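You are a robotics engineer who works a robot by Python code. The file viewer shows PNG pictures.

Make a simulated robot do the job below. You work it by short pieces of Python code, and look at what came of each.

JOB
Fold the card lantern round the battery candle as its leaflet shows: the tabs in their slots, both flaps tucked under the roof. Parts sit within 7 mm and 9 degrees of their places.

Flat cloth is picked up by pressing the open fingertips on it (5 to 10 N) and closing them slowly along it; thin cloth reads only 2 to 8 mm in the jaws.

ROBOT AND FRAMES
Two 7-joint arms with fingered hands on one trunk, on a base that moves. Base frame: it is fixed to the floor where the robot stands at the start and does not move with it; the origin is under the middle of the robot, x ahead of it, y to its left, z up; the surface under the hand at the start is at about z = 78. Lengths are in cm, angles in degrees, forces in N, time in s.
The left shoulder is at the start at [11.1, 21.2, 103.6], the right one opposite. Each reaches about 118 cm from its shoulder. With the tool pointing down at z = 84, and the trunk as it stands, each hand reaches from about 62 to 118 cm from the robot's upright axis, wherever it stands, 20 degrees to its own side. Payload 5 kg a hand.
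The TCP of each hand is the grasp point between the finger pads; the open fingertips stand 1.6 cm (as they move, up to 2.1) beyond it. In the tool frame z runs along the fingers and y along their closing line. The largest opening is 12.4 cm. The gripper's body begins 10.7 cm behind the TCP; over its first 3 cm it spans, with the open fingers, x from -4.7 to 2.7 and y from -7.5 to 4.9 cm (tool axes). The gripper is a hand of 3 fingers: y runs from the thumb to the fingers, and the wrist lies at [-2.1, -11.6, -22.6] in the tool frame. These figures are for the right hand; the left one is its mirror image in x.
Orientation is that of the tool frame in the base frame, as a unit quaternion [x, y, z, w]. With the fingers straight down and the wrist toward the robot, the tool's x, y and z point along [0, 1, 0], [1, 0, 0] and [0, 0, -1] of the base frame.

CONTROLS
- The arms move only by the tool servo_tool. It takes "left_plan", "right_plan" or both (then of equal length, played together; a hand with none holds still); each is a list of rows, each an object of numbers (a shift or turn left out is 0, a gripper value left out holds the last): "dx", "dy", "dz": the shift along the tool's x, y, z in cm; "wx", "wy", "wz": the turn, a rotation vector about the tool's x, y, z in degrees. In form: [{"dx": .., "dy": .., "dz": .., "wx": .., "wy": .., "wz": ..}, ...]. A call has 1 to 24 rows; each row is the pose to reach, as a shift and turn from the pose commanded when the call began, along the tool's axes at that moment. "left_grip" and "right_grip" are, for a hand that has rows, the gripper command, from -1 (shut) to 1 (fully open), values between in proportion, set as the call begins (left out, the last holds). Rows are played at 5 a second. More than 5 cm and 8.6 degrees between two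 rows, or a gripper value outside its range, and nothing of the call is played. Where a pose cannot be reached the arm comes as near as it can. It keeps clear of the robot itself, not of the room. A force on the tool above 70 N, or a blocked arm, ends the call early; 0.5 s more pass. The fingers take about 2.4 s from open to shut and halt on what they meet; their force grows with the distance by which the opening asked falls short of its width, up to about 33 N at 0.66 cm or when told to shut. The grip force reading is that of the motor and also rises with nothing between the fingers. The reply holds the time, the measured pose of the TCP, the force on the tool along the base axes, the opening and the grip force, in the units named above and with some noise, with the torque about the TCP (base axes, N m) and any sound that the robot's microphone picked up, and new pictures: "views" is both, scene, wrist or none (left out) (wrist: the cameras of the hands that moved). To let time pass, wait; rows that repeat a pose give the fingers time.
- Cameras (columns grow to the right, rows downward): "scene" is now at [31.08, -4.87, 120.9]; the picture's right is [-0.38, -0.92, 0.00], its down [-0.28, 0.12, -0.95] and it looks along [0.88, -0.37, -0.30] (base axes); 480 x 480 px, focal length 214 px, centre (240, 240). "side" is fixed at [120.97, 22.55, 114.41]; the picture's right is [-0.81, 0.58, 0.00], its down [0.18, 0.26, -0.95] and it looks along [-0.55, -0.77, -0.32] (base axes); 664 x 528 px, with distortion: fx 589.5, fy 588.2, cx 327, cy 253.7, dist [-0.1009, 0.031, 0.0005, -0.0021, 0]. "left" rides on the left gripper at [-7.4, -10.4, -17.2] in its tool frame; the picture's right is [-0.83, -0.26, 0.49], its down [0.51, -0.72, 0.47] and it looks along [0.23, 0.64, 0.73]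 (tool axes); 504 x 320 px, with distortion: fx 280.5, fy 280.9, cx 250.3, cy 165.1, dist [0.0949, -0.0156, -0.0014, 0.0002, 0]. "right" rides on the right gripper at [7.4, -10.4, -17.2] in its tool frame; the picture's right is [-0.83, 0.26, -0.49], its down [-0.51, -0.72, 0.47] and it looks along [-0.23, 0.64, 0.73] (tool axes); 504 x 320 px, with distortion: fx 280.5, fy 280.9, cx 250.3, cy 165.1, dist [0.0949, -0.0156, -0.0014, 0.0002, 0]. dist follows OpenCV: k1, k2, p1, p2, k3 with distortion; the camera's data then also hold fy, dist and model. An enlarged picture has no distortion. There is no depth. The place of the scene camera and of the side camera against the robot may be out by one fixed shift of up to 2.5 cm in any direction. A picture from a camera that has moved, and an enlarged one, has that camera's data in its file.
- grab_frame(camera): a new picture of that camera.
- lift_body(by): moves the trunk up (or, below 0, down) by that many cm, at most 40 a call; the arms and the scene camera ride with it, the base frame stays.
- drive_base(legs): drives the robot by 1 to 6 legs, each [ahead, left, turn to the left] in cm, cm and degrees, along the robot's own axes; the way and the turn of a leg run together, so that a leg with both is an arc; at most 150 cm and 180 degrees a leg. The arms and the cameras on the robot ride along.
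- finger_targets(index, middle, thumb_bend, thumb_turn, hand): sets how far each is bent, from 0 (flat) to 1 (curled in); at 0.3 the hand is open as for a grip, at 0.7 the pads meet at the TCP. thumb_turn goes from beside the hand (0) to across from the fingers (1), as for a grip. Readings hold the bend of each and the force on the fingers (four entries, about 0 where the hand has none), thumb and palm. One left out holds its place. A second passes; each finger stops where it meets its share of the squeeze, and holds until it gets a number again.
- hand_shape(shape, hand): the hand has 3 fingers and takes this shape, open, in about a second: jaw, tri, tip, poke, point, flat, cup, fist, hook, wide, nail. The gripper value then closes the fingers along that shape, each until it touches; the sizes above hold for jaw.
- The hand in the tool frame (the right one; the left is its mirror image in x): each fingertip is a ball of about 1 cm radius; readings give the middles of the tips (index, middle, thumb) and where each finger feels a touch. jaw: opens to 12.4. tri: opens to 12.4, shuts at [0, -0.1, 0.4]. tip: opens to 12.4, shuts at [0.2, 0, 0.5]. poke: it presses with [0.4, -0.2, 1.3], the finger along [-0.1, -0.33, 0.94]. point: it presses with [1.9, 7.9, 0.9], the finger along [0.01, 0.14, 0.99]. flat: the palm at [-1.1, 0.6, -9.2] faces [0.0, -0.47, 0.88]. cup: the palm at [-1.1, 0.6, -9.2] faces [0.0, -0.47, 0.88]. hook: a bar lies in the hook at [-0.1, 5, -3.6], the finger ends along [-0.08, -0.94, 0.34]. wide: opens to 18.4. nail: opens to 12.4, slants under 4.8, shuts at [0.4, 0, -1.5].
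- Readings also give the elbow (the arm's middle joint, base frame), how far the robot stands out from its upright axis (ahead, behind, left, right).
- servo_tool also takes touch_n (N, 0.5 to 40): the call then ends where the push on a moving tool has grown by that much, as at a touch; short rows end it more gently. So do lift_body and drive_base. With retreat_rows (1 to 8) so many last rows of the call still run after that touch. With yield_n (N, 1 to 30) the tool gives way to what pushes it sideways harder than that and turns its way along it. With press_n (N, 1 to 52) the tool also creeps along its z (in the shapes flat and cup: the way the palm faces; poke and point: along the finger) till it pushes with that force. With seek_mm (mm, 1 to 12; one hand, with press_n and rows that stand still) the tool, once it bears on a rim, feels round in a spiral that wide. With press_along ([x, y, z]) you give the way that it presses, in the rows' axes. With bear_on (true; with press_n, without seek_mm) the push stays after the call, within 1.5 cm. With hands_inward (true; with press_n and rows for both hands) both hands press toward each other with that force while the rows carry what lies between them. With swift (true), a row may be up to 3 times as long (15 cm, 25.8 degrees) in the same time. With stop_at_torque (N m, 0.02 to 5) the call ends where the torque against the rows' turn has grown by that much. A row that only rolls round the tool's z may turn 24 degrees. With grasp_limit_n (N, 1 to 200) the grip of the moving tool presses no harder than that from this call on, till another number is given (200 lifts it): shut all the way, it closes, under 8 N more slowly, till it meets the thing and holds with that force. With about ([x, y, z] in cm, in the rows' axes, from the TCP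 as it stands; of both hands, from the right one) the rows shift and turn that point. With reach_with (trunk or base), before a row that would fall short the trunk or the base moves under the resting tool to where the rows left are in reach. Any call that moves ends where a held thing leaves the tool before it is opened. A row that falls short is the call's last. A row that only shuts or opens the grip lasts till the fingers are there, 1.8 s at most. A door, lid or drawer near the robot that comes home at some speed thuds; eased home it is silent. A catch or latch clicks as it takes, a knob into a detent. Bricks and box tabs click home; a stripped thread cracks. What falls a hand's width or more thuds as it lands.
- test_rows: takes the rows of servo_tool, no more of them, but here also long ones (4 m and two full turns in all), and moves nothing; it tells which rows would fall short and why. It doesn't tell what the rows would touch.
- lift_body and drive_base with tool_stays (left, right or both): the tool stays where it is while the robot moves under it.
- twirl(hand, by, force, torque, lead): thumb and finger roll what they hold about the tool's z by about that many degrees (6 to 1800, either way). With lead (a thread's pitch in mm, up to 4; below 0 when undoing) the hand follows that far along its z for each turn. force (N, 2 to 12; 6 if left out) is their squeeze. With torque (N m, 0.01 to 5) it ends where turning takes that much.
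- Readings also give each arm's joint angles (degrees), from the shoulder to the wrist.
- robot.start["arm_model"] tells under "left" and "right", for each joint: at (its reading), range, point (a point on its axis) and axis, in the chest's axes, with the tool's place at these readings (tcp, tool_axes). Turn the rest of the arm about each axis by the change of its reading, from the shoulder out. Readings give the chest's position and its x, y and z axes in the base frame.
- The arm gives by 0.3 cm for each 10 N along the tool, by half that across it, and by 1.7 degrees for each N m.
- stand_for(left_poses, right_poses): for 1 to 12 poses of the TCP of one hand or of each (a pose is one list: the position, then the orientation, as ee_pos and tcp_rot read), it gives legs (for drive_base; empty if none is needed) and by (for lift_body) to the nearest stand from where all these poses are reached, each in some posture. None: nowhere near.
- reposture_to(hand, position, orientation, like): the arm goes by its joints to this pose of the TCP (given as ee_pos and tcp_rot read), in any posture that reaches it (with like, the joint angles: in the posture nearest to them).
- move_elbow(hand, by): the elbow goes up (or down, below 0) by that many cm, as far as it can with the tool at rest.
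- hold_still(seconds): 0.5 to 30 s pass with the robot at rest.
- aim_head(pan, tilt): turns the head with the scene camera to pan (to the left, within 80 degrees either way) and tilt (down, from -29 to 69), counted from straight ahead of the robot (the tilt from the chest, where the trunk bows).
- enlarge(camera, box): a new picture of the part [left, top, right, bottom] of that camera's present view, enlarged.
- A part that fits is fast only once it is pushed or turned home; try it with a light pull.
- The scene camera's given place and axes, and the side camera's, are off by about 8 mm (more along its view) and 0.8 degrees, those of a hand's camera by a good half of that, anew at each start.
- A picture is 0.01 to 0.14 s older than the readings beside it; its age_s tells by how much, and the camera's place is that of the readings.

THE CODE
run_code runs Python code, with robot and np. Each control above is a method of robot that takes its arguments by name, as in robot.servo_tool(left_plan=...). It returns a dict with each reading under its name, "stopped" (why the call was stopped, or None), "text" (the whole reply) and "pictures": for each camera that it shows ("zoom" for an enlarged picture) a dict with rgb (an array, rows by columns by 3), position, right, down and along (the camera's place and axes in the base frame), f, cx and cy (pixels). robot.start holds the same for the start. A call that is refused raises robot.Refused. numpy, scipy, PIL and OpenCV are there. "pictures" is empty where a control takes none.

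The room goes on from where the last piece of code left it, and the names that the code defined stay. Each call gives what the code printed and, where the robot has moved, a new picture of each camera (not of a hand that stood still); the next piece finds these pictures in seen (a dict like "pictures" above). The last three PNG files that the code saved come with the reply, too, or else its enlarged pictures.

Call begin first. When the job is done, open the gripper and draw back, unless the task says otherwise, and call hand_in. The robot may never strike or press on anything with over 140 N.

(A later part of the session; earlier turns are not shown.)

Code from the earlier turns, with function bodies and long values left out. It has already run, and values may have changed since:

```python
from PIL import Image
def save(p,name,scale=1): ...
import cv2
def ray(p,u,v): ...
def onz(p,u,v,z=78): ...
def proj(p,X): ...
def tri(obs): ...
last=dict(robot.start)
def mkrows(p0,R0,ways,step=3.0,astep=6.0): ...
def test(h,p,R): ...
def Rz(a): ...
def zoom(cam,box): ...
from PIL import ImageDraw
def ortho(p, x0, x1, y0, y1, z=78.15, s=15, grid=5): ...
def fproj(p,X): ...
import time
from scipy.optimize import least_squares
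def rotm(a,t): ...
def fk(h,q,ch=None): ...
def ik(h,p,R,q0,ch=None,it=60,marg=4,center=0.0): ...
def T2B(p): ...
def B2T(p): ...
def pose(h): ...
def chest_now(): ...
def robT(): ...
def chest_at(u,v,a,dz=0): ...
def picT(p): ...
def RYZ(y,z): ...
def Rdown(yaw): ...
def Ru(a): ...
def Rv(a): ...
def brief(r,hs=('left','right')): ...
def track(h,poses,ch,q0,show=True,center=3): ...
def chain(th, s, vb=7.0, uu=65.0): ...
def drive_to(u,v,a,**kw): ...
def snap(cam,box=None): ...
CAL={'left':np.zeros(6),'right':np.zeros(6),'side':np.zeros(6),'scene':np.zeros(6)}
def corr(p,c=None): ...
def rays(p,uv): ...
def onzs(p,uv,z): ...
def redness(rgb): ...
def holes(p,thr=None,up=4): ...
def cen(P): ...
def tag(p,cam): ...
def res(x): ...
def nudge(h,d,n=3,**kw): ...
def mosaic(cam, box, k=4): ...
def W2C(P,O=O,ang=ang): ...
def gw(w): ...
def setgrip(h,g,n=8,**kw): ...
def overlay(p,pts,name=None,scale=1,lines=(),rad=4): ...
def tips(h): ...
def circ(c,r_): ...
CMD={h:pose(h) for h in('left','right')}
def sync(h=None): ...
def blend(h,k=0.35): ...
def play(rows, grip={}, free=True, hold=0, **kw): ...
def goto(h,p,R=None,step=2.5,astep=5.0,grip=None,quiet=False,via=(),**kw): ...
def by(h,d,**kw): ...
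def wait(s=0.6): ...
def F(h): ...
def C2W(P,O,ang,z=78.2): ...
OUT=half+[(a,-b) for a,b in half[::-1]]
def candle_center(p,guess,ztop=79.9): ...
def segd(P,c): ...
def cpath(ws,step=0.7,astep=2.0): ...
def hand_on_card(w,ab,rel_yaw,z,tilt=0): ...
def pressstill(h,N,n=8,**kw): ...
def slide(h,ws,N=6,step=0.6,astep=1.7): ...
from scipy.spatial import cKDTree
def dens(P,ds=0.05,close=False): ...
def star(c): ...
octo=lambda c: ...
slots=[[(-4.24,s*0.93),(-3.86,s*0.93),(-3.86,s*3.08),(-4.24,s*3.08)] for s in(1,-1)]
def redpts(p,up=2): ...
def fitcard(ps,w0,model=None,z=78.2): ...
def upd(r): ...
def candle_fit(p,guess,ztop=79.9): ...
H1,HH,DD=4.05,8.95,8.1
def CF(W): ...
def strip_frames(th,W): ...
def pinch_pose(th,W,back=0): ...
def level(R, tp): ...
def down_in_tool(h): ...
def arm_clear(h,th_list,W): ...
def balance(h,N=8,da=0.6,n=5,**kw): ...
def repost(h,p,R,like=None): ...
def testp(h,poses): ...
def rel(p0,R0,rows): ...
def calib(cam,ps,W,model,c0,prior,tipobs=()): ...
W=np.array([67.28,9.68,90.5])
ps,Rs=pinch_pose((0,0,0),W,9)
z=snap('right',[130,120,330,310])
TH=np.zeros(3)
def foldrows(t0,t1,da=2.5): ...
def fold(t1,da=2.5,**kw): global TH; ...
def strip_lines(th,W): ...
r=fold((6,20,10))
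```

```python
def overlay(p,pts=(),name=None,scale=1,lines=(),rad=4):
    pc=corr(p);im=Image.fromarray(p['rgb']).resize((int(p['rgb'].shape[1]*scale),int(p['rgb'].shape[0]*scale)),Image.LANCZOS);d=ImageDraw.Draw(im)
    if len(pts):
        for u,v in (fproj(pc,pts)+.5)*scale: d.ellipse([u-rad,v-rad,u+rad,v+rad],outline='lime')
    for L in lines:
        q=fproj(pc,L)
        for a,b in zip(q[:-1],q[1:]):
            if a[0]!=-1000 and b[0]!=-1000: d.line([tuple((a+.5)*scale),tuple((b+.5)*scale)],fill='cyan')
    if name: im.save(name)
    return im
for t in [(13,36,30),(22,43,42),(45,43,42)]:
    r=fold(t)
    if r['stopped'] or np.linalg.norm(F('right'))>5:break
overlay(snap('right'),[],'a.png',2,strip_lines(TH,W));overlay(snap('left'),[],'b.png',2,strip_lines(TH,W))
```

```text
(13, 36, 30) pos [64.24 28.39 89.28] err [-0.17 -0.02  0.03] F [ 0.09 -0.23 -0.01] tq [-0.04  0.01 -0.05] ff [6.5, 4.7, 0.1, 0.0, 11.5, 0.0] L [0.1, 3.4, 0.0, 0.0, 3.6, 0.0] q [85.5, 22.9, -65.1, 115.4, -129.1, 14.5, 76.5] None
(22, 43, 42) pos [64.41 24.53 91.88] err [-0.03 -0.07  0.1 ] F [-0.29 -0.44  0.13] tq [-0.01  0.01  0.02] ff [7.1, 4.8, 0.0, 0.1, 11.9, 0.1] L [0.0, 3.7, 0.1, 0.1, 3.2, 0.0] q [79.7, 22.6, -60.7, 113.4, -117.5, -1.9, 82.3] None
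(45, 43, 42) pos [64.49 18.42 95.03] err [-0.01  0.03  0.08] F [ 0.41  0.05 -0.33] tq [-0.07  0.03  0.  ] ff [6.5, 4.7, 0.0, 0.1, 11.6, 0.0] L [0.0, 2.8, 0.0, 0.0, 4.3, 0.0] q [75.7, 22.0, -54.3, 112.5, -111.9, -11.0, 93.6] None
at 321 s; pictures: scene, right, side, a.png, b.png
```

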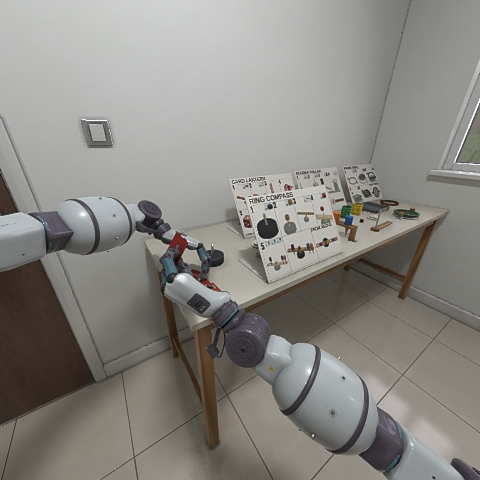

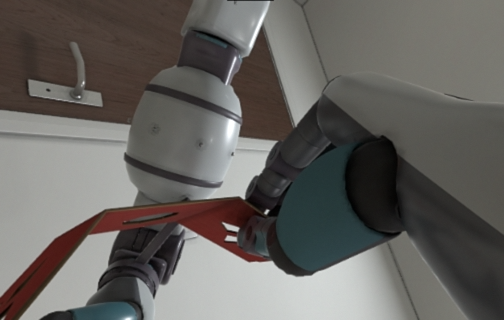

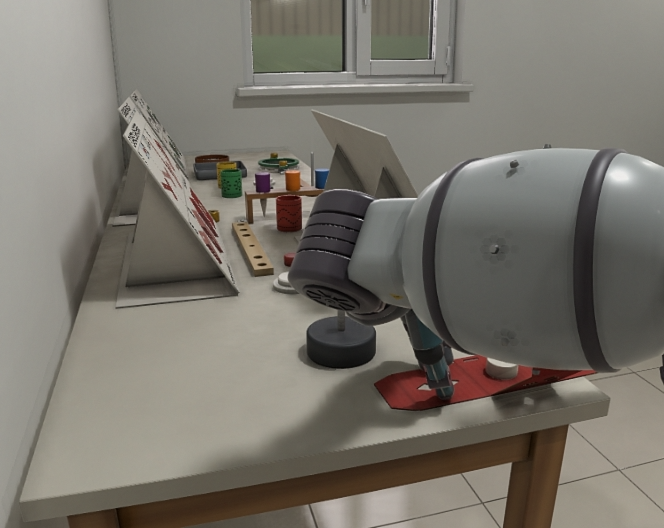

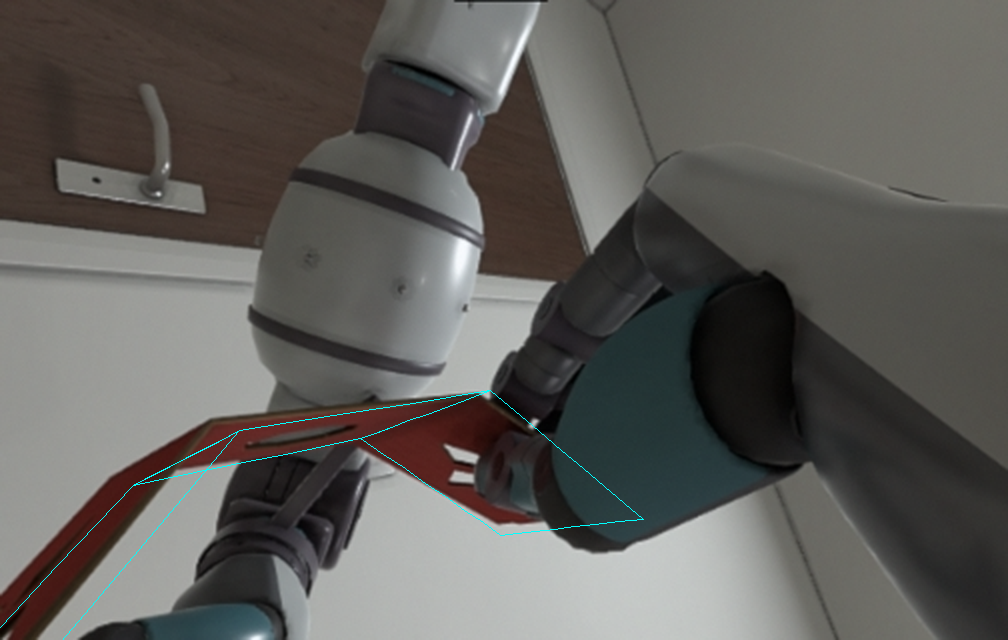

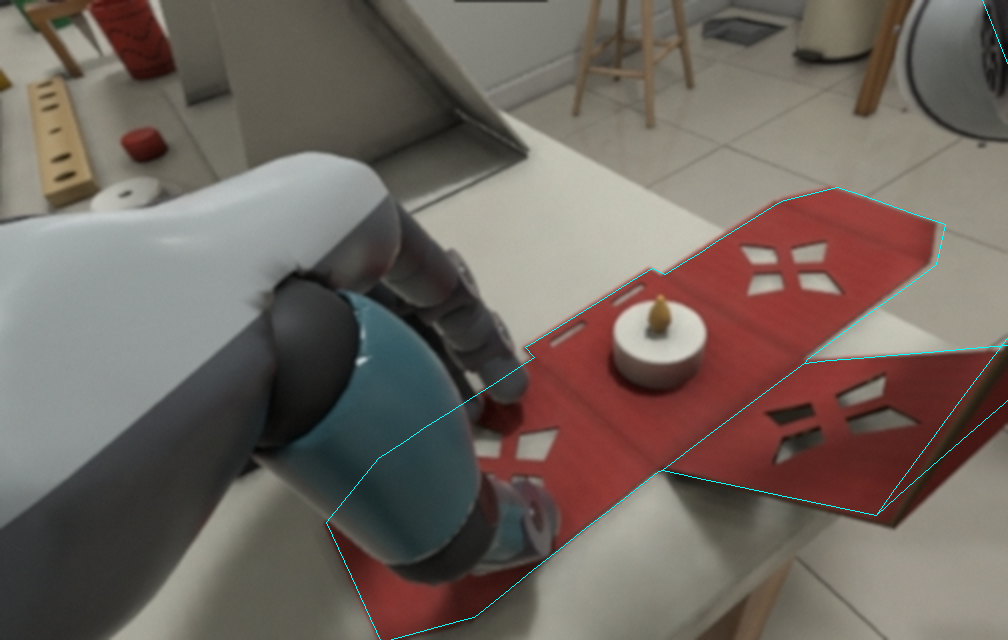

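```python
for t in [(75,43,42),(100,43,42)]:
    r=fold(t)
    if r['stopped'] or np.linalg.norm(F('right'))>5:break
pA=[snap('left'),snap('right'),snap('scene',[130,230,270,370])]
overlay(pA[0],[],'a.png',2,strip_lines(TH,W));overlay(pA[2],tips('right'),'b.png',2,strip_lines(TH,W))
```

```text
(75, 43, 42) pos [64.55  9.35 95.07] err [-0.03  0.02  0.04] F [ 1.23 -0.14  0.18] tq [-0.06 -0.01  0.04] ff [7.0, 4.1, 0.0, 0.1, 11.2, 0.1] L [0.0, 5.2, 0.0, 0.0, 1.8, 0.0] q [67.9, 18.3, -43.8, 110.5, -101.0, -18.3, 103.7] None
(100, 43, 42) pos [64.63  2.74 91.61] err [-0.01  0.15  0.01] F [ 1.81 -0.01 -0.24] tq [-0.03 -0.   -0.01] ff [6.6, 4.6, 0.1, 0.0, 11.2, 0.0] L [0.1, 5.4, 0.0, 0.0, 1.7, 0.1] q [61.8, 13.6, -36.2, 108.2, -88.9, -22.8, 108.6] None
at 327 s; pictures: scene, right, side, a.png, b.png
```

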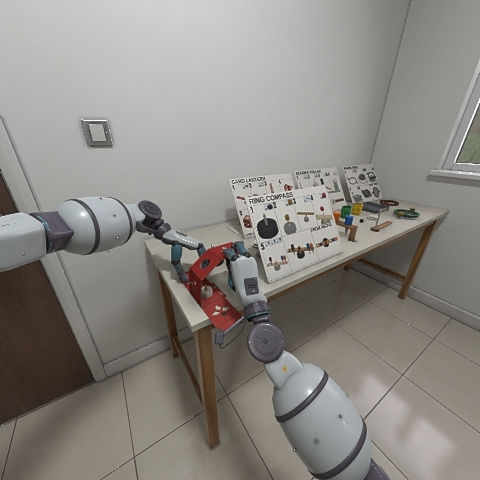

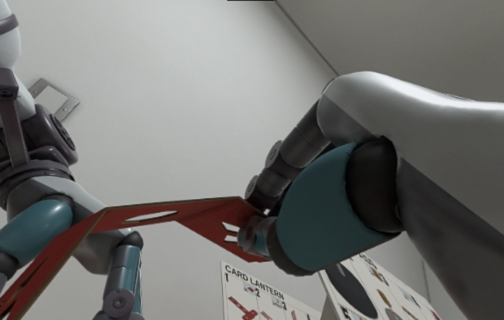

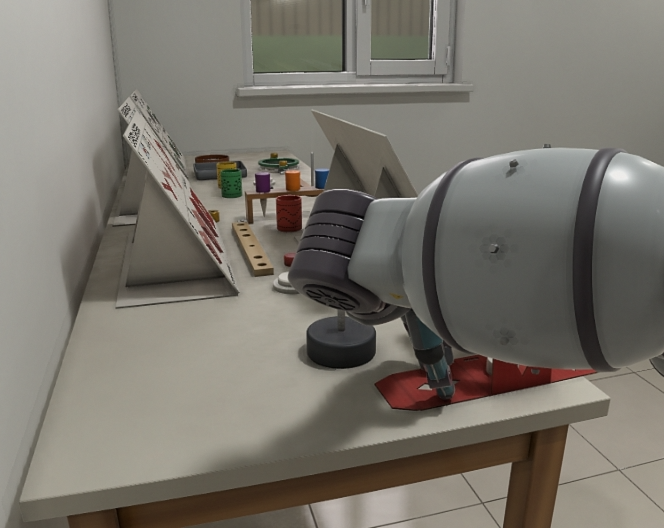

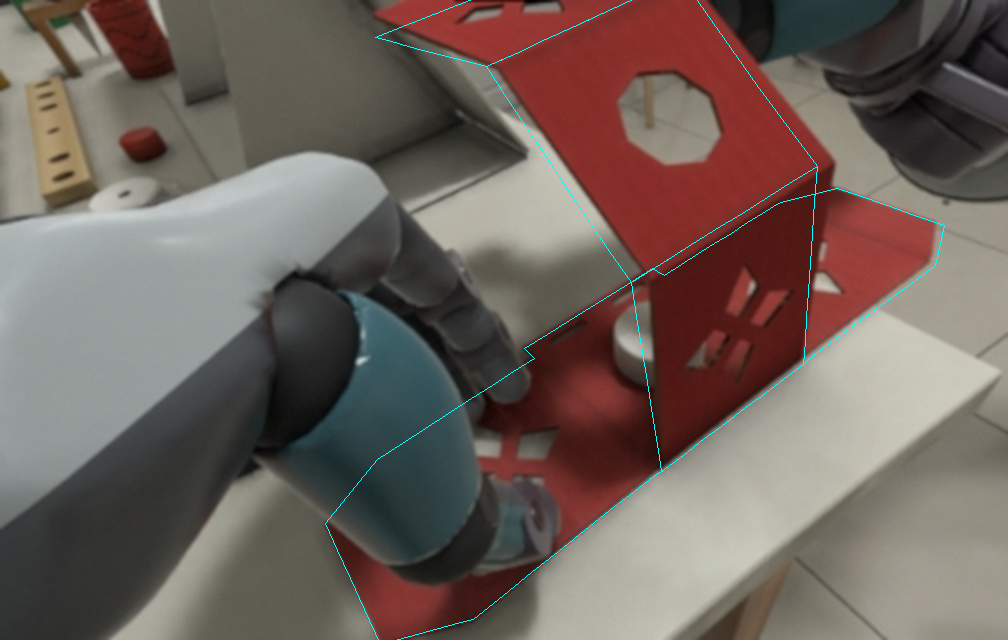

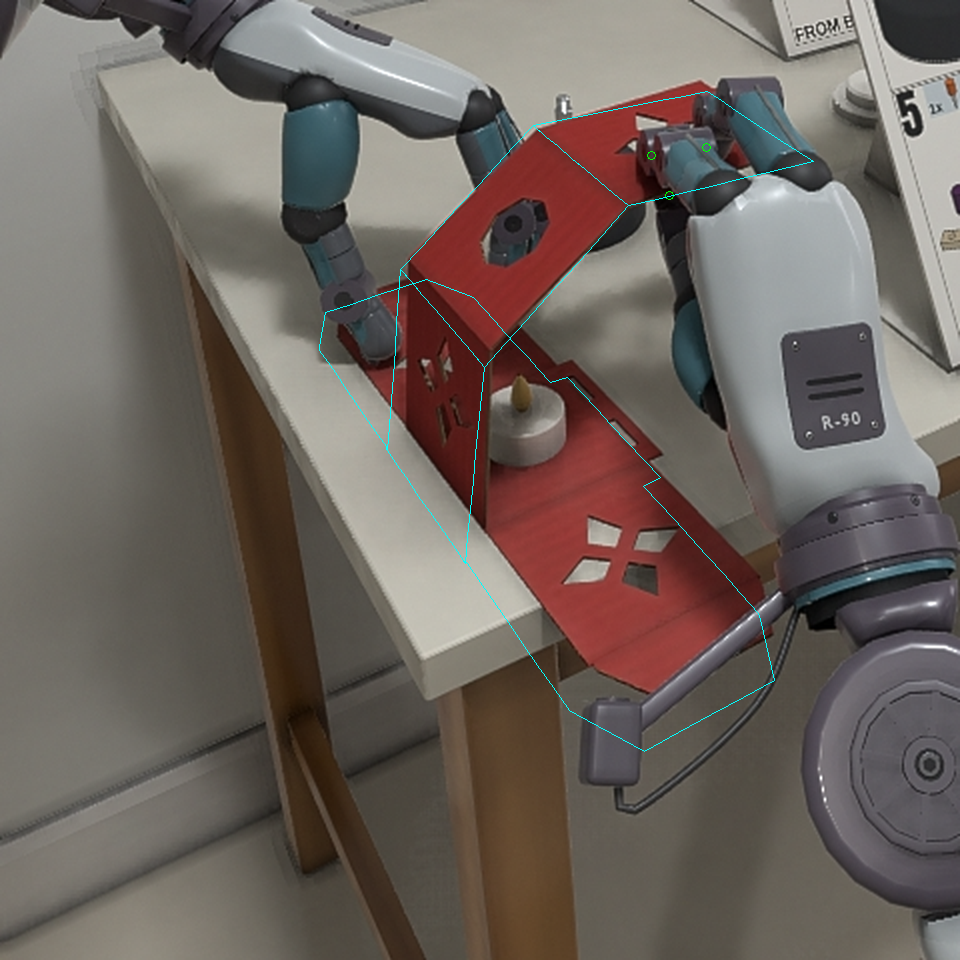

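```python
z=pA[2]
pts=[((421,660),[58.1,18.4,78]),((621,555),C2W([(0,8.76)],W[:2],W[2])[0]),((662,455),C2W([(-4.87,4.25)],W[:2],W[2])[0]),((486,526),C2W([(4.05,4.1)],W[:2],W[2])[0]),((520,376),C2W([(0,0,3.64)],W[:2],W[2])[0]),((650,691),C2W([(2.7,15.85)],W[:2],W[2])[0]),((97,73),[120.3,17.0,78]),((572,361),C2W([(-4.87,-4.25)],W[:2],W[2])[0]),((561,97),[84.5,-1.4,85.3])][:8]
so=least_squares(lambda c:np.r_[np.concatenate([fproj(corr(z,c),X)[0]-(np.array(uv)/2-.25) for uv,X in pts]),c/[1.5,1.5,1.5,.8,.8,.8]],np.zeros(6));print(so.x,so.fun[:-6].round(1));CAL['scene']=so.x
WH,WL,FL=4.28,8.72,2.85
def P3(P): P=np.array(P,float);return np.c_[P,np.zeros(len(P))]
def polys():
    wall=[(0,-4.1),(HH,-4.1),(HH,4.1),(0,4.1)];st=star((4.48,0))
    fw=[(0,-4.1),(8.85,-4.1),(8.85,-3.05),(9.12,-2.8),(9.12,-1.2),(8.85,-.95),(8.85,.95),(9.12,1.2),(9.12,2.8),(8.85,3.05),(8.85,4.1),(0,4.1)]
    wing=[(0,-4.03),(WL,-4.03),(WL,4.03),(0,4.03)];flap=[(0,-3.9),(0.3,-3.9),(FL,-2.7),(FL,2.7),(0.3,3.9),(0,3.9)]
    return [[[(-4.87,-4.27),(H1,-4.27),(H1,4.27),(-4.87,4.27)]]+slots,[wall]+st,[[(0,-4.1),(DD,-4.1),(DD,4.1),(0,4.1)],octo((4.05,0))],[fw]+st,[wing]+st,[flap],[wing]+st,[flap]]
PO=polys();PD=[np.vstack([P3(dens(q,0.06,True)) for q in pl]) for pl in PO]
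def frames(S):
    # S: u,v,ang, th1,th2,th3, wingP(+b),flapP, wingM(-b),flapM
    o,Rw=CF(S[:3]);fr=[(o,Rw)]+strip_frames(S[3:6],S[:3])
    for sg,(f1,f2) in ((1,S[6:8]),(-1,S[8:10])):
        R0=Rw*Rz(90*sg);p=o+R0.apply([WH,0,0]);R1=R0*Rv(-f1);fr+=[(p,R1),(p+R1.apply([WL,0,0]),R0*Rv(-f1-f2))]
    return fr
def modelpts(S,cpos=None):
    out=[]
    for (p,R),X in zip(frames(S),PD):
        n=R.apply([0,0,1]);off=0 if cpos is None else 0.09*np.sign((cpos-p)@n)*n
        out.append(p+off+R.apply(X))
    return np.vstack(out)
def lines(S): return [p+R.apply(P3(dens(q,0.8,True))) for (p,R),pl in zip(frames(S),PO) for q in pl]
def redpts2(p,up=1):
    f=p['rgb'].astype(np.float32);f=cv2.GaussianBlur(f,(0,0),0.7)
    g=(f[...,0]-f[...,1]);rt=g/(f[...,0]+f[...,1]+12)
    m=((rt>0.2)&(g>17)&(np.abs(f[...,1]-f[...,2])<0.35*g+3)).astype(np.uint8)
    cs,hi=cv2.findContours(m,cv2.RETR_CCOMP,cv2.CHAIN_APPROX_NONE)
    uv=np.vstack([c[:,0] for c in cs if len(c)>12]).astype(float);H,W_=m.shape
    return uv[(uv[:,0]>2)&(uv[:,1]>2)&(uv[:,0]<W_-3)&(uv[:,1]<H-3)]
def fitS(ps,S0,free=(3,4,5),camfree=False,scales=(0.8,0.3,0.1),quiet=False):
    S=np.array(S0,float);free=list(free);pcs=[corr(p) for p in ps];U=[];K=[]
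    for p in pcs:
        u=redpts2(p);k=np.linalg.norm(p['position']-[S[0],S[1],82])/p['f'];d=cKDTree(fproj(p,modelpts(S)[::3])).query(u)[0]*k
        u=u[d<3.0];U.append(u[::max(1,len(u)//500)]);K.append(k)
    def f(x):
        S2=S.copy();S2[free]=x[:len(free)];out=[]
        for i,(p,u,k) in enumerate(zip(pcs,U,K)):
            sh=x[len(free)+2*i:][:2]/k if camfree else 0
            out.append(cKDTree(fproj(p,modelpts(S2,p['position']))+sh).query(u)[0]*k)
        return np.concatenate(out)
    x=np.r_[S[free],np.zeros(2*len(ps) if camfree else 0)];stp=np.r_[[0.03 if i<2 else 0.25 for i in free],[0.03]*(len(x)-len(free))]
    for sc in scales:
        for it in range(8):
            d=f(x);J=np.stack([(f(x+e)-f(x-e))/(2*e.sum()) for e in np.diag(stp)],1);w=1/(1+(d/sc)**2)
            A=J.T@(J*w[:,None]);g=J.T@(w*d)
            if camfree:
                pr=np.r_[np.zeros(len(free)),np.full(len(x)-len(free),4.0)];A=A+np.diag(pr);g=g+pr*x
            dx=-np.linalg.solve(A+np.diag(1e-4/stp**2),g);x=x+dx
            if np.abs(dx/stp).max()<0.15:break
    S[free]=x[:len(free)];d=f(x)
    if not quiet: print('S',np.round(S,1),'inl %.2f'%(d<0.12).mean(),x[len(free):])
    return S
S=np.r_[W,96,48,42,0,0,0,0]
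t0=time.time();S=fitS([pA[0],pA[2]],S,camfree=True);print(time.time()-t0)
overlay(pA[2],tips('right'),'b.png',2,lines(S));overlay(pA[1],[],'a.png',2,lines(S))
```

```text
[-0.52  0.04 -4.45  0.11  0.51 -0.26] [ 1.6 -2.1 -1.  -0.5  0.3 -1.4 -2.3  0.6 -0.3  0.   0.6  3.1  0.1  0.7  0.9 -0.6]
S [67.3  9.7 90.5 96.2 48.5 35.6  0.   0.   0.   0. ] inl 0.64 [ 0.03 -0.17  0.09  0.06]
1.8149287700653076
at 327 s; pictures: b.png, a.png
```

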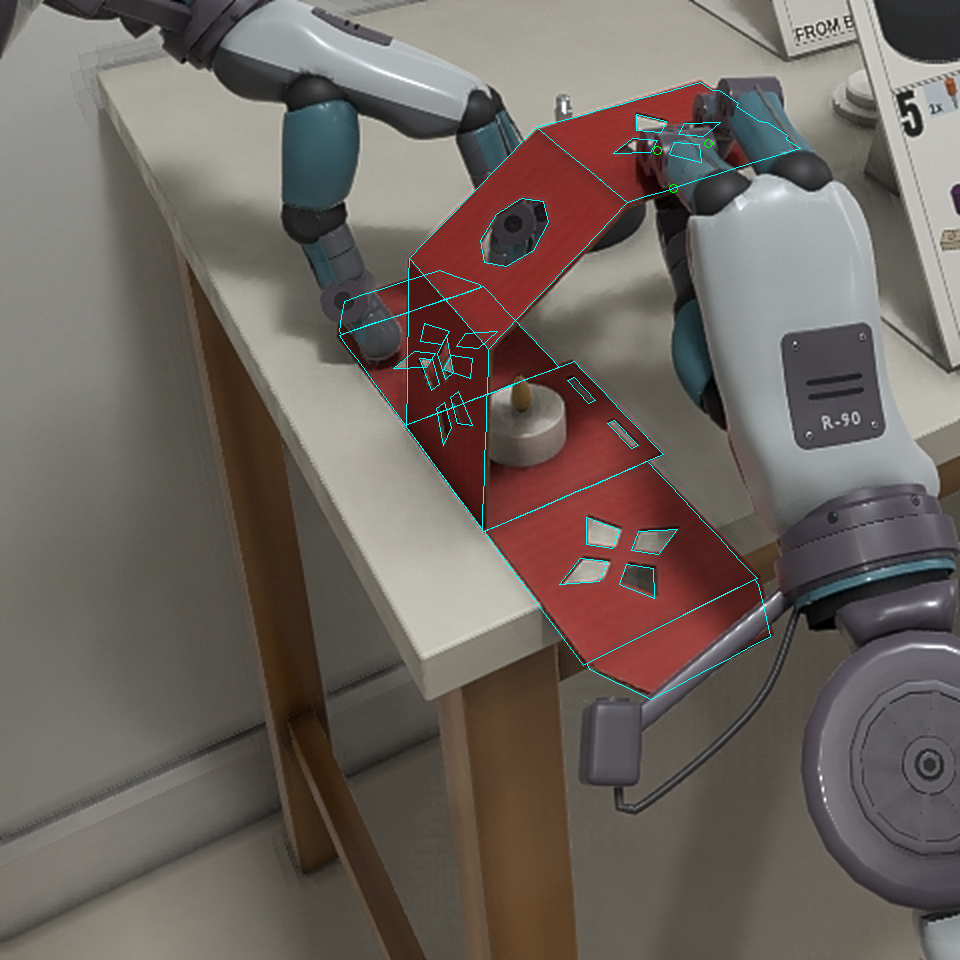

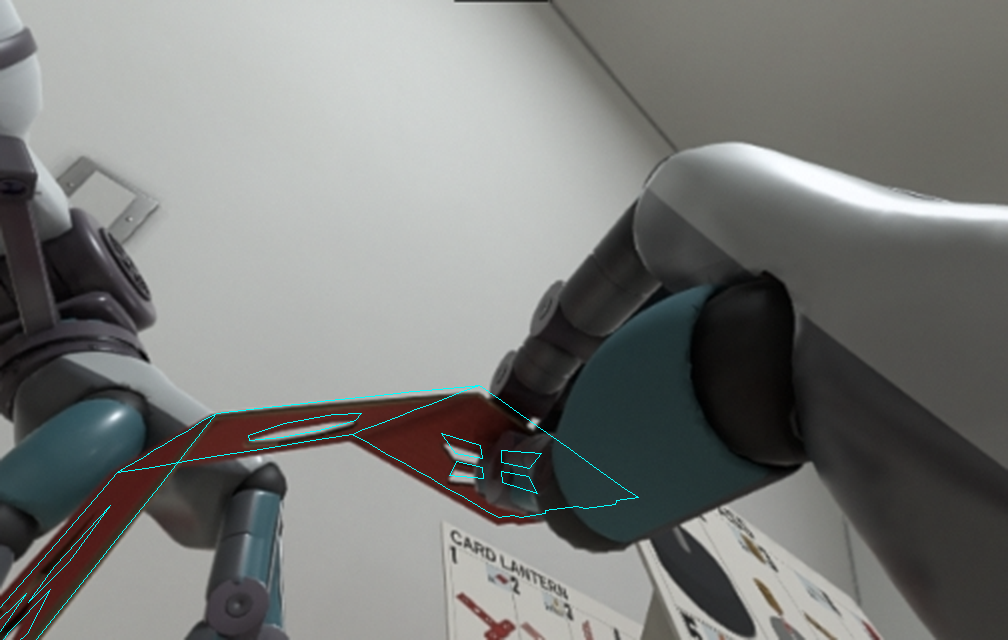

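```python
Sheld=S.copy()
r=setgrip('right',1,n=14);brief(r,['right'])
wait(1)
pB=[snap('left'),snap('scene',[130,215,280,365])]
S=fitS(pB,np.r_[W,88,40,28,0,0,0,0],camfree=True,scales=(1.5,0.8,0.3,0.1))
overlay(pB[1],tips('right'),'b.png',2,lines(S))
```

```text
right T [64.62  2.61 91.59] y [ 0.   -0.08  1.  ] z [ 0.97 -0.25 -0.02] F [ 0.53  0.3  -0.7 ] w 11.62 ff [0.1, 0.0, 0.1, 0.0, 0.0, 0.0] 
   q [61.8, 13.7, -36.1, 108.3, -88.9, -22.8, 108.6] elb [ 2.02  3.44 62.65]
S [67.3  9.7 90.5 84.7 41.5 24.1  0.   0.   0.   0. ] inl 0.61 [ 0.18 -0.    0.08  0.04]
at 336 s; pictures: scene, right, side, b.png
```

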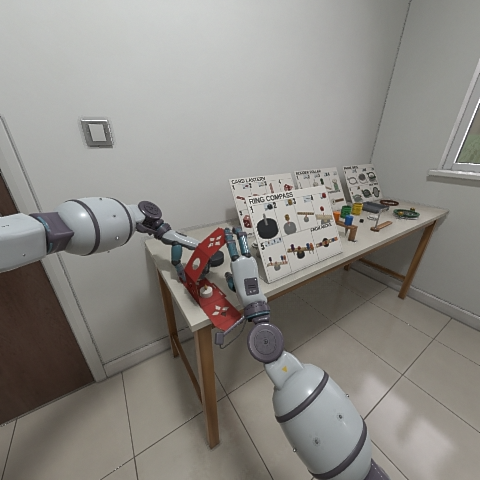

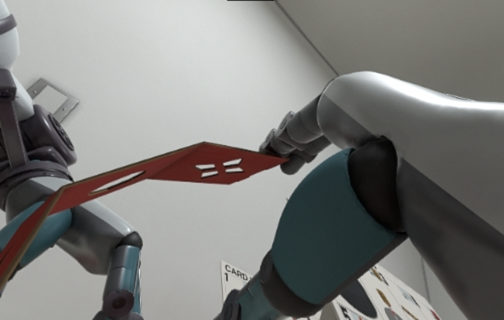

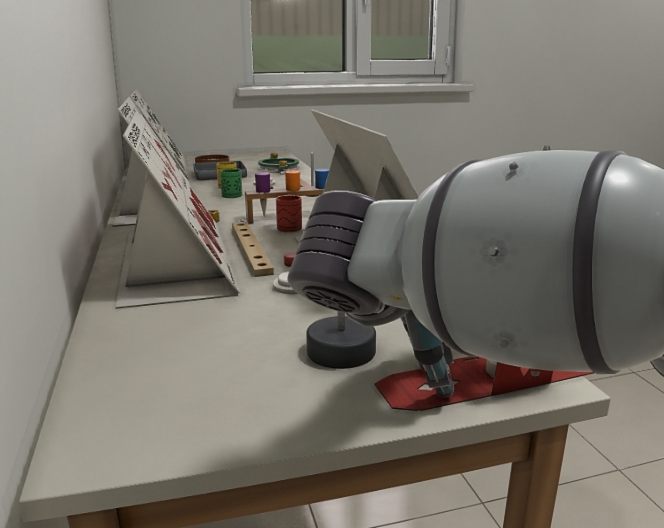

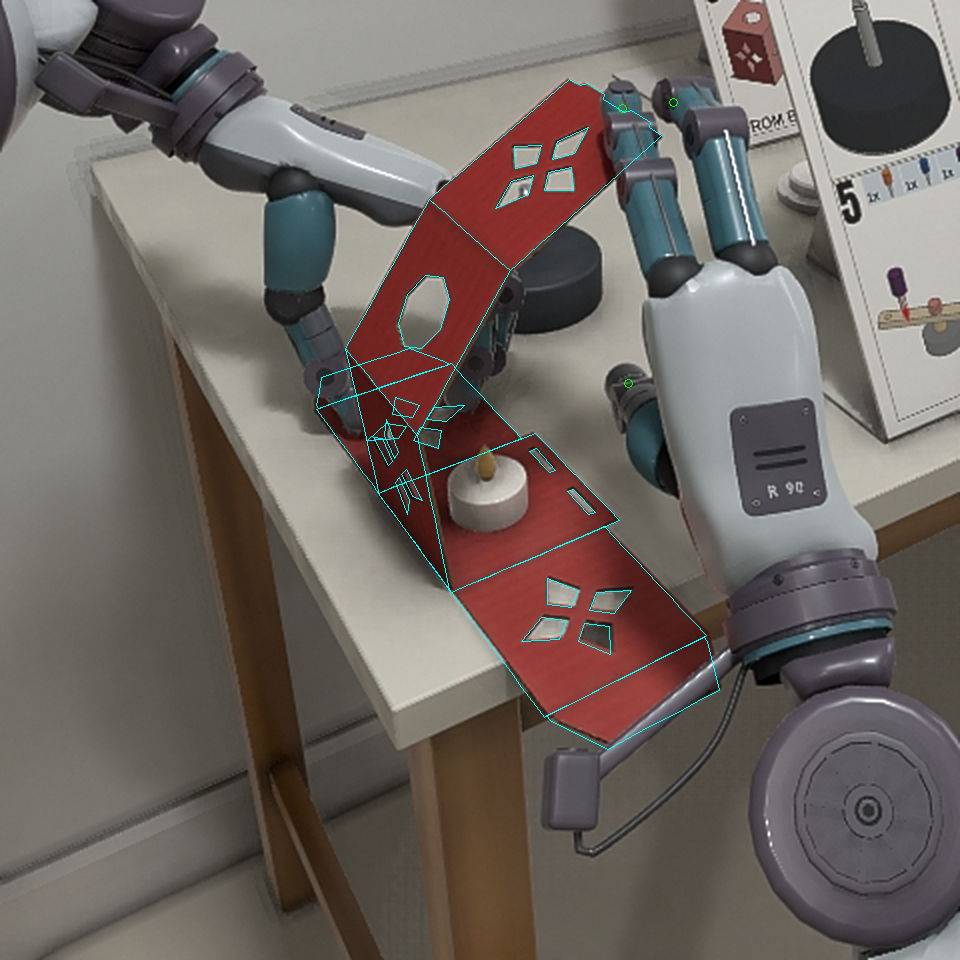

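```python
p,R=CMD['right']
goto('right',p+[-4.5,0,2.5],R,step=0.5)
wait(2)
pB=[snap('left'),snap('scene',[130,215,280,365])]
S=fitS(pB,S-[0,0,0,2,2,2,0,0,0,0],camfree=True,scales=(1.5,0.8,0.3,0.1))
overlay(pB[1],tips('right'),'b.png',2,lines(S))
wait(10)
pB=[snap('left'),snap('scene',[130,215,280,365])]
S=fitS(pB,S,camfree=True)
```

```text
right T [60.09  2.72 94.22] y [ 0.   -0.08  1.  ] z [ 0.97 -0.25 -0.02] F [0.49 0.71 0.3 ] w 11.62 ff [0.1, 0.0, 0.0, 0.0, 0.0, 0.0] 
   q [59.5, 16.6, -34.4, 116.2, -76.9, -22.7, 97.2] elb [-1.03  2.73 62.21]
S [67.3  9.7 90.5 82.3 32.6  3.8  0.   0.   0.   0. ] inl 0.47 [0.16 0.03 0.03 0.01]
S [67.3  9.7 90.5 81.5 18.2 11.6  0.   0.   0.   0. ] inl 0.43 [0.16 0.04 0.01 0.02]
at 355 s; pictures: scene, right, side, b.png
```

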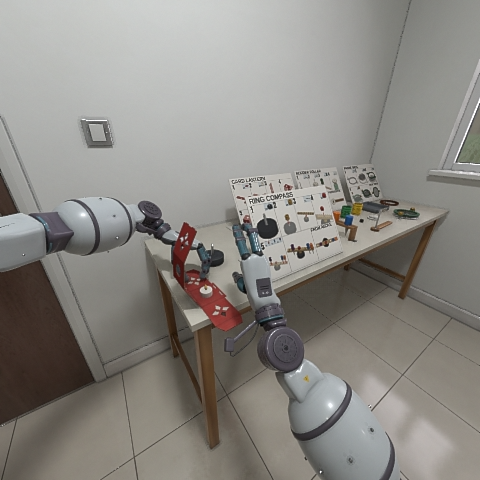

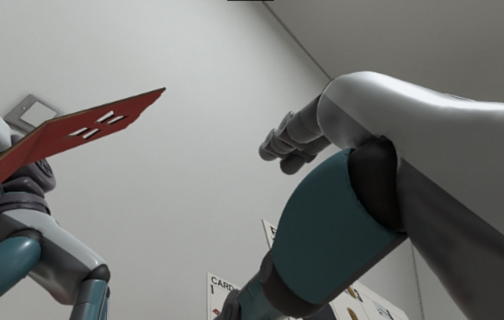

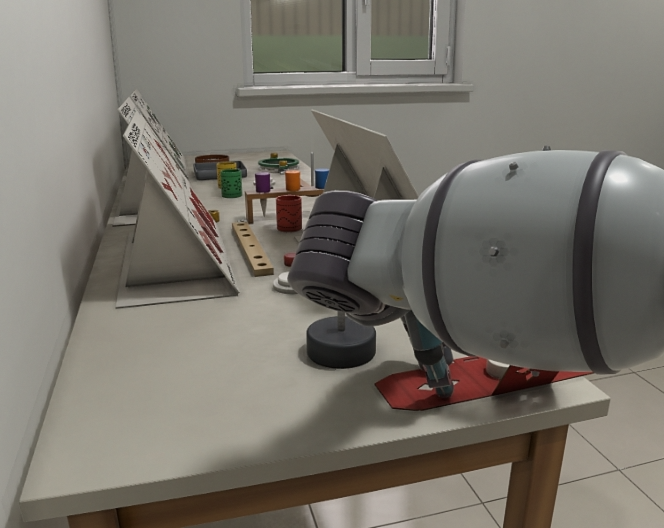

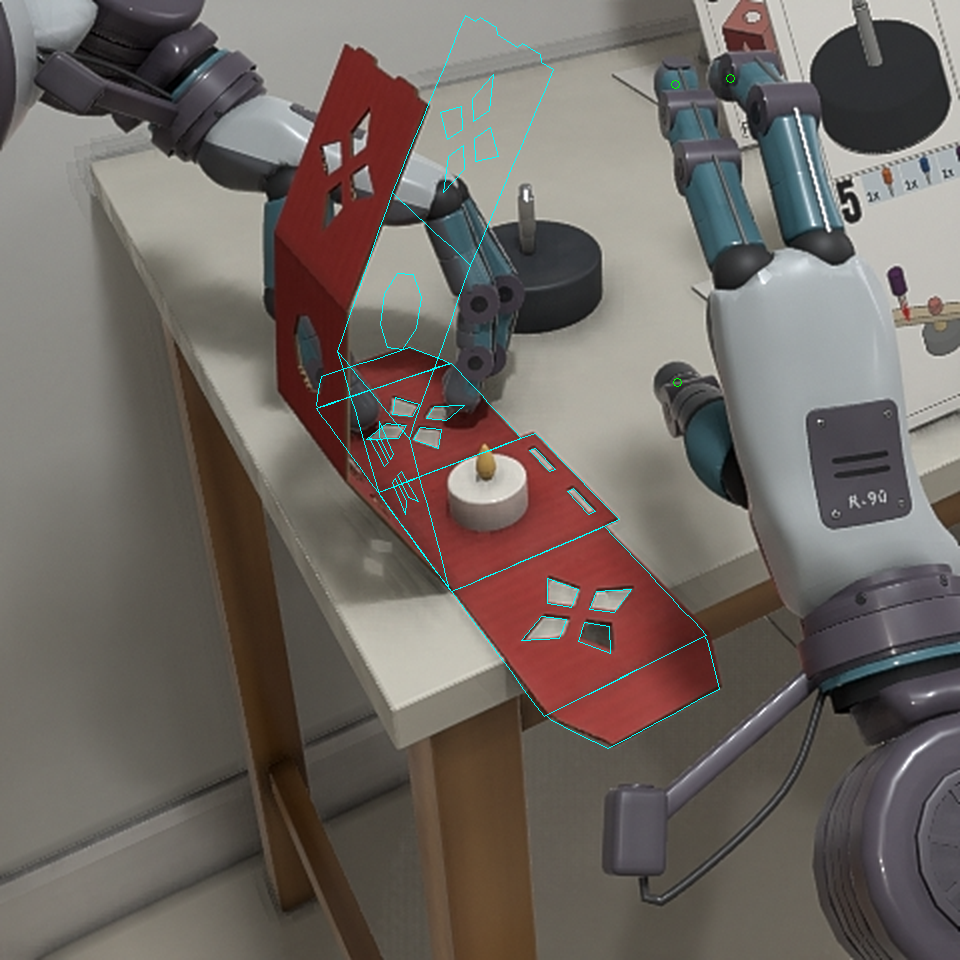

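```python
S=fitS(pB,np.r_[W,62,33,24,0,0,0,0],camfree=True,scales=(1.5,0.8,0.3,0.1))
overlay(pB[1],tips('right'),'b.png',2,lines(S))
```

```text
S [67.3  9.7 90.5 62.5 32.9 23.4  0.   0.   0.   0. ] inl 0.60 [0.18 0.02 0.1  0.04]
at 355 s; pictures: b.png
```

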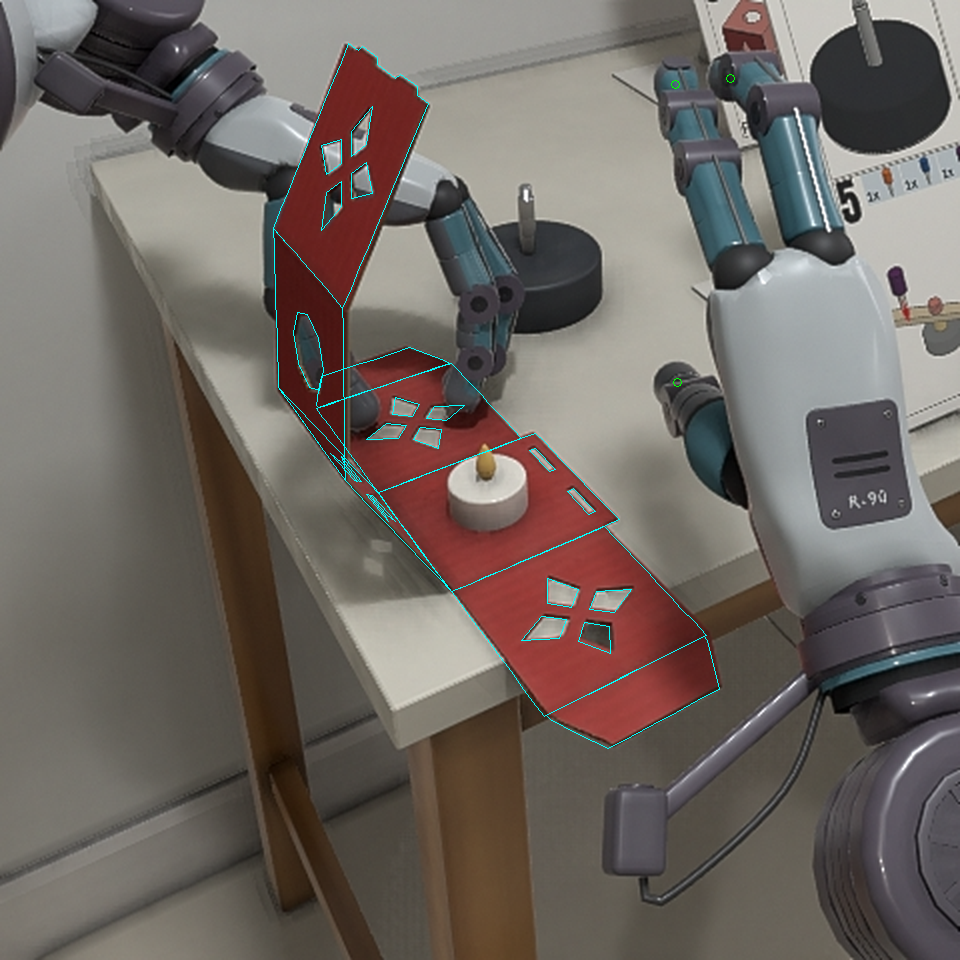

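```python
TILT=12
GP=np.array([3.1,2.7,-0.08]);GR=RYZ([0,0,-1],[np.sin(np.radians(TILT)),-np.cos(np.radians(TILT)),0])
TH=S[3:6].copy()
p,R=pinch_pose(TH,W,6)
goto('right',CMD['right'][0]+[-2,0,0.5],quiet=True,grip=gw(4.5))
goto('right',p,R)
goto('right',*pinch_pose(TH,W),step=0.7,hold=3)
z=snap('right',[130,120,330,310]);overlay(z,tips('right'),'a.png',2,lines(S))
print(last['left_finger forces'],F('left'))
```

```text
right T [58.59 16.31 95.71] y [-0.01  0.88  0.48] z [ 0.98 -0.09  0.18] F [-0.58 -0.74  0.1 ] w 4.42 ff [0.0, 0.1, 0.0, 0.1, 0.0, 0.0] 
   q [78.5, 32.8, -54.9, 120.7, -113.2, -5.3, 95.7] elb [ -0.97 -12.1   73.83]
right T [64.57 15.68 96.99] y [-0.01  0.88  0.48] z [ 0.98 -0.09  0.18] F [-0.55  0.33 -0.3 ] w 4.42 ff [0.1, 0.1, 0.0, 0.0, 0.0, 0.1] 
   q [87.1, 30.0, -60.6, 112.7, -112.5, -8.8, 98.7] elb [  4.18 -13.4   77.76]
[0.0, 4.9, 0.1, 0.0, 1.8, 0.1] [ 0.14 -0.38  6.78]
at 363 s; pictures: scene, right, side, a.png
```

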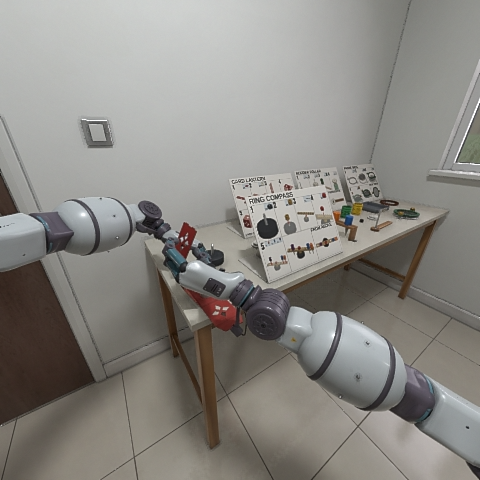

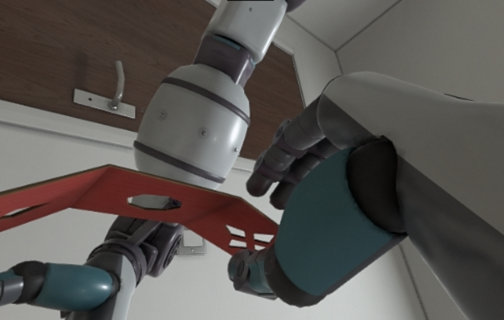

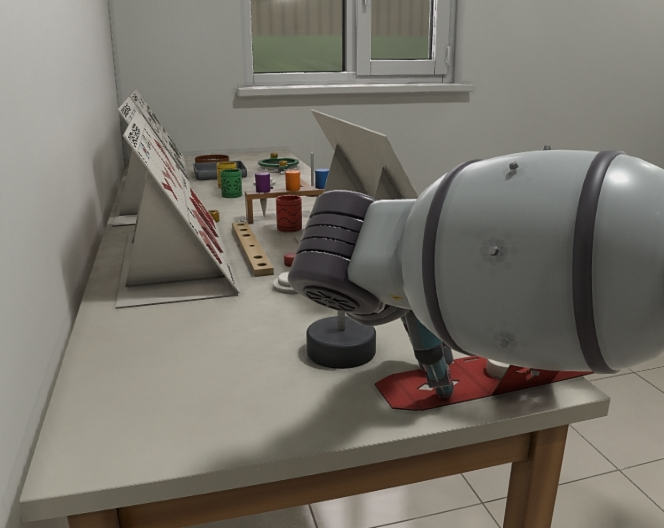

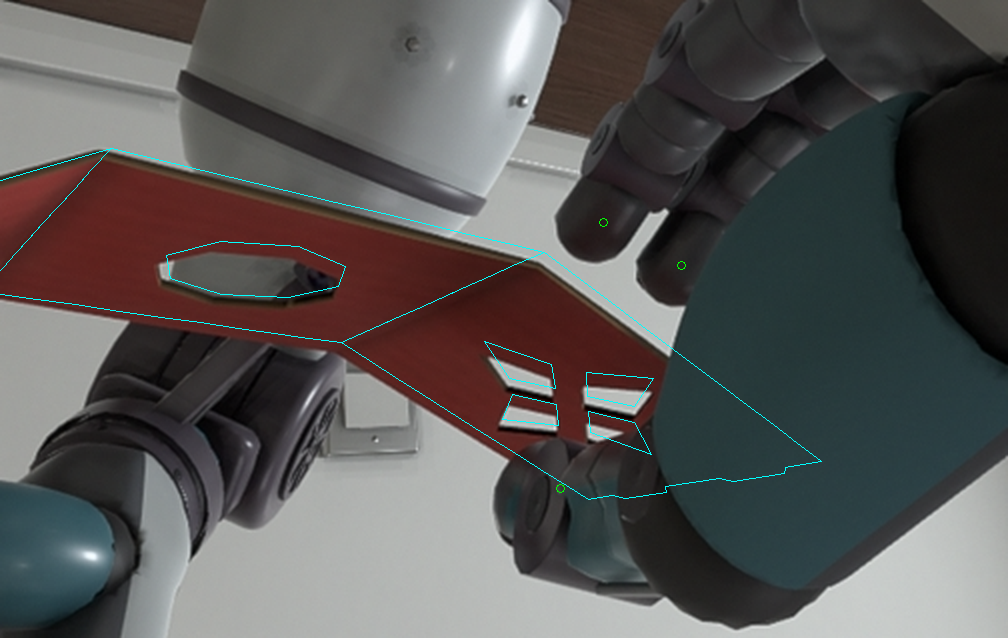

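```python
r=setgrip('right',-1,n=12,grasp_limit_n=12);print(last['right_fingertips'],last['right_finger forces'])
def look(S0,free=(3,4,5),box=[140,225,280,365],name='b.png',ps=None):
    global pB
    pB=[snap('left'),snap('scene',box)]
    S1=fitS(pB,S0,free=free,camfree=True,scales=(1.0,0.4,0.15))
    if name: overlay(pB[1],tips('right'),name,2,lines(S1))
    return S1
for t in [(90,42,42),(112,40,45)]:
    r=fold(t)
    if r['stopped'] or np.linalg.norm(F('right'))>5:break
S=look(np.r_[W,TH,0,0,0,0])
```

```text
[[0.82, 0.51, 0.5], [-1.49, 0.83, 0.4], [0.02, -1.24, 0.28]] [8.6, 1.7, 0.1, 0.0, 10.1, 0.1]
(90, 42, 42) pos [64.73  5.02 93.47] err [ 0.11 -0.19 -0.  ] F [ 2.01 -0.29  0.29] tq [-0.02  0.    0.01] ff [7.4, 2.8, 0.0, 0.0, 10.1, 0.0] L [0.1, 5.1, 0.0, 0.1, 2.0, 0.0] q [69.2, 21.2, -45.1, 108.6, -92.9, -25.2, 112.4] None
(112, 40, 45) pos [64.8  0.1 89.4] err [ 0.14 -0.11  0.03] F [ 2.8  -0.21 -0.35] tq [-0.05  0.   -0.01] ff [6.8, 3.4, 0.0, 0.1, 10.5, 0.0] L [0.1, 5.0, 0.1, 0.0, 2.0, 0.0] q [63.5, 16.8, -38.8, 106.6, -81.0, -29.3, 116.2] None
S [ 67.3   9.7  90.5 109.8  47.2  32.4   0.    0.    0.    0. ] inl 0.67 [0.16 0.07 0.04 0.07]
at 376 s; pictures: scene, right, side, b.png
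```

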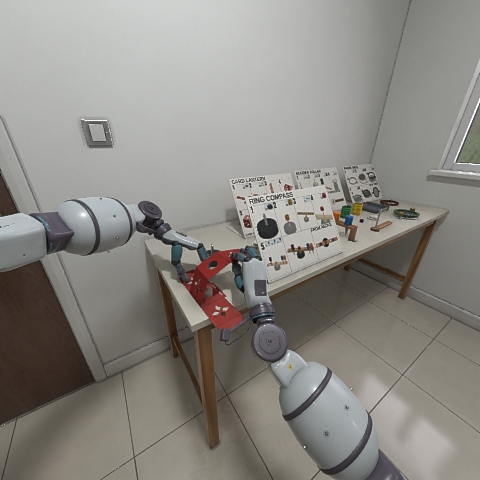

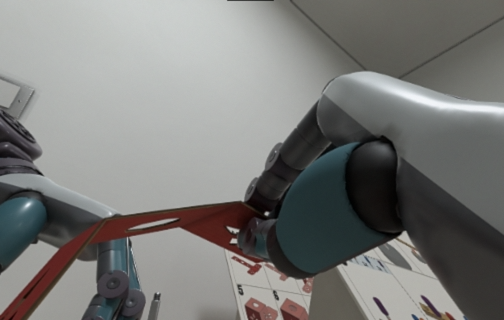

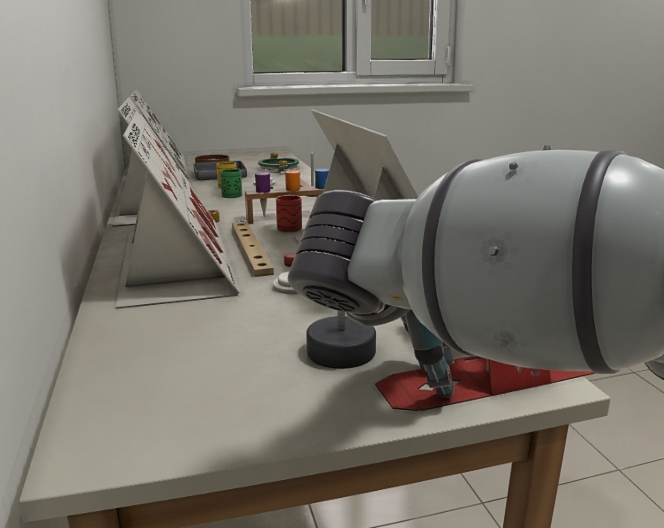

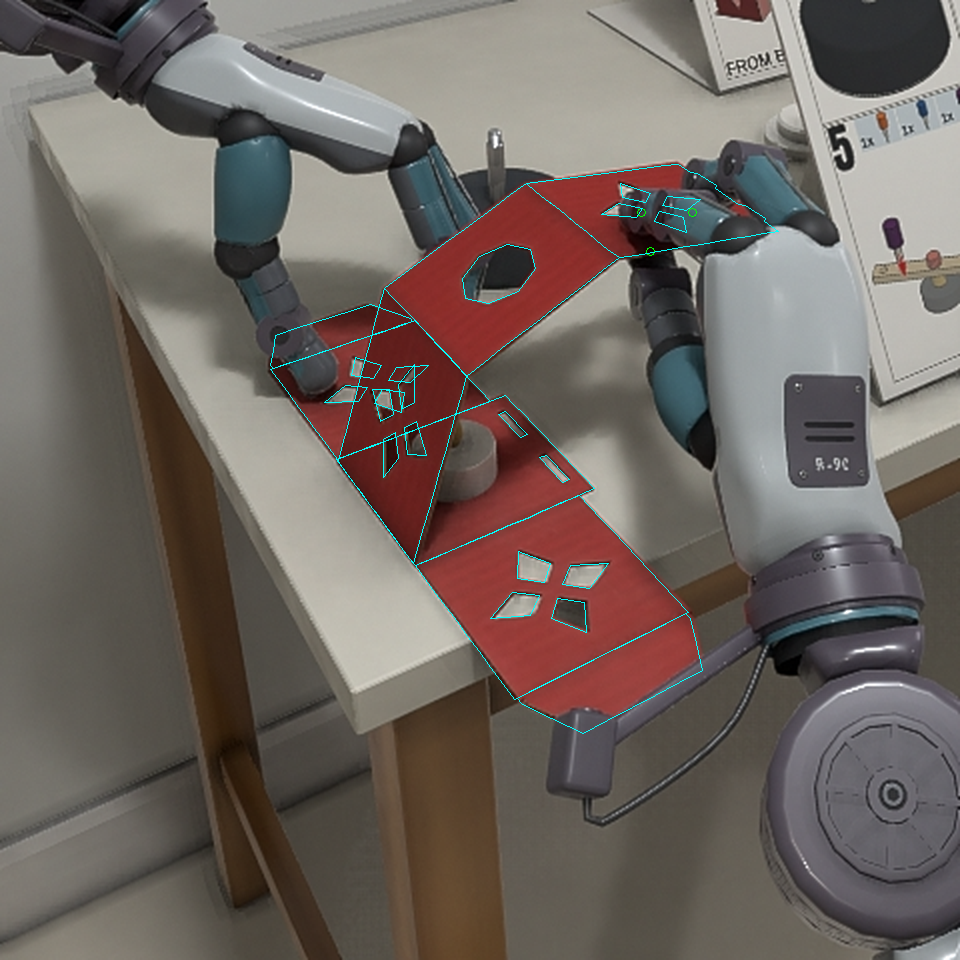

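```python
OFF=np.zeros(3)
def pinch_pose(th,W,back=0):
    p,R=strip_frames(th,W)[2];Rt=R*GR
    return p+R.apply(GP)-Rt.apply([0,0,back])+OFF,Rt
OFF[0]=0.2
for t in [(120,38,46),(127,37,47)]:
    r=fold(t,da=1.5)
    if r['stopped'] or np.linalg.norm(F('right'))>5:break
S=look(np.r_[W,TH+[-2,7,-12],0,0,0,0])
```

```text
(120, 38, 46) pos [64.82 -1.2  87.69] err [-0.05 -0.06 -0.01] F [0.12 0.1  0.  ] tq [-0.03  0.01  0.  ] ff [7.1, 3.3, 0.0, 0.1, 10.5, 0.0] L [0.0, 4.7, 0.1, 0.0, 2.1, 0.0] q [62.4, 16.0, -37.8, 105.8, -77.6, -30.8, 118.4] None
(127, 37, 47) pos [64.98 -2.22 85.88] err [ 0.09 -0.06 -0.07] F [1.13 0.19 0.02] tq [-0.08 -0.03  0.01] ff [6.6, 3.7, 0.0, 0.0, 10.5, 0.0] L [0.0, 4.8, 0.0, 0.0, 2.2, 0.0] q [60.8, 14.4, -36.1, 105.3, -73.7, -32.1, 119.2] None
S [ 67.3   9.7  90.5 124.6  44.9  33.2   0.    0.    0.    0. ] inl 0.68 [0.12 0.07 0.01 0.06]
at 380 s; pictures: scene, right, side, b.png
```

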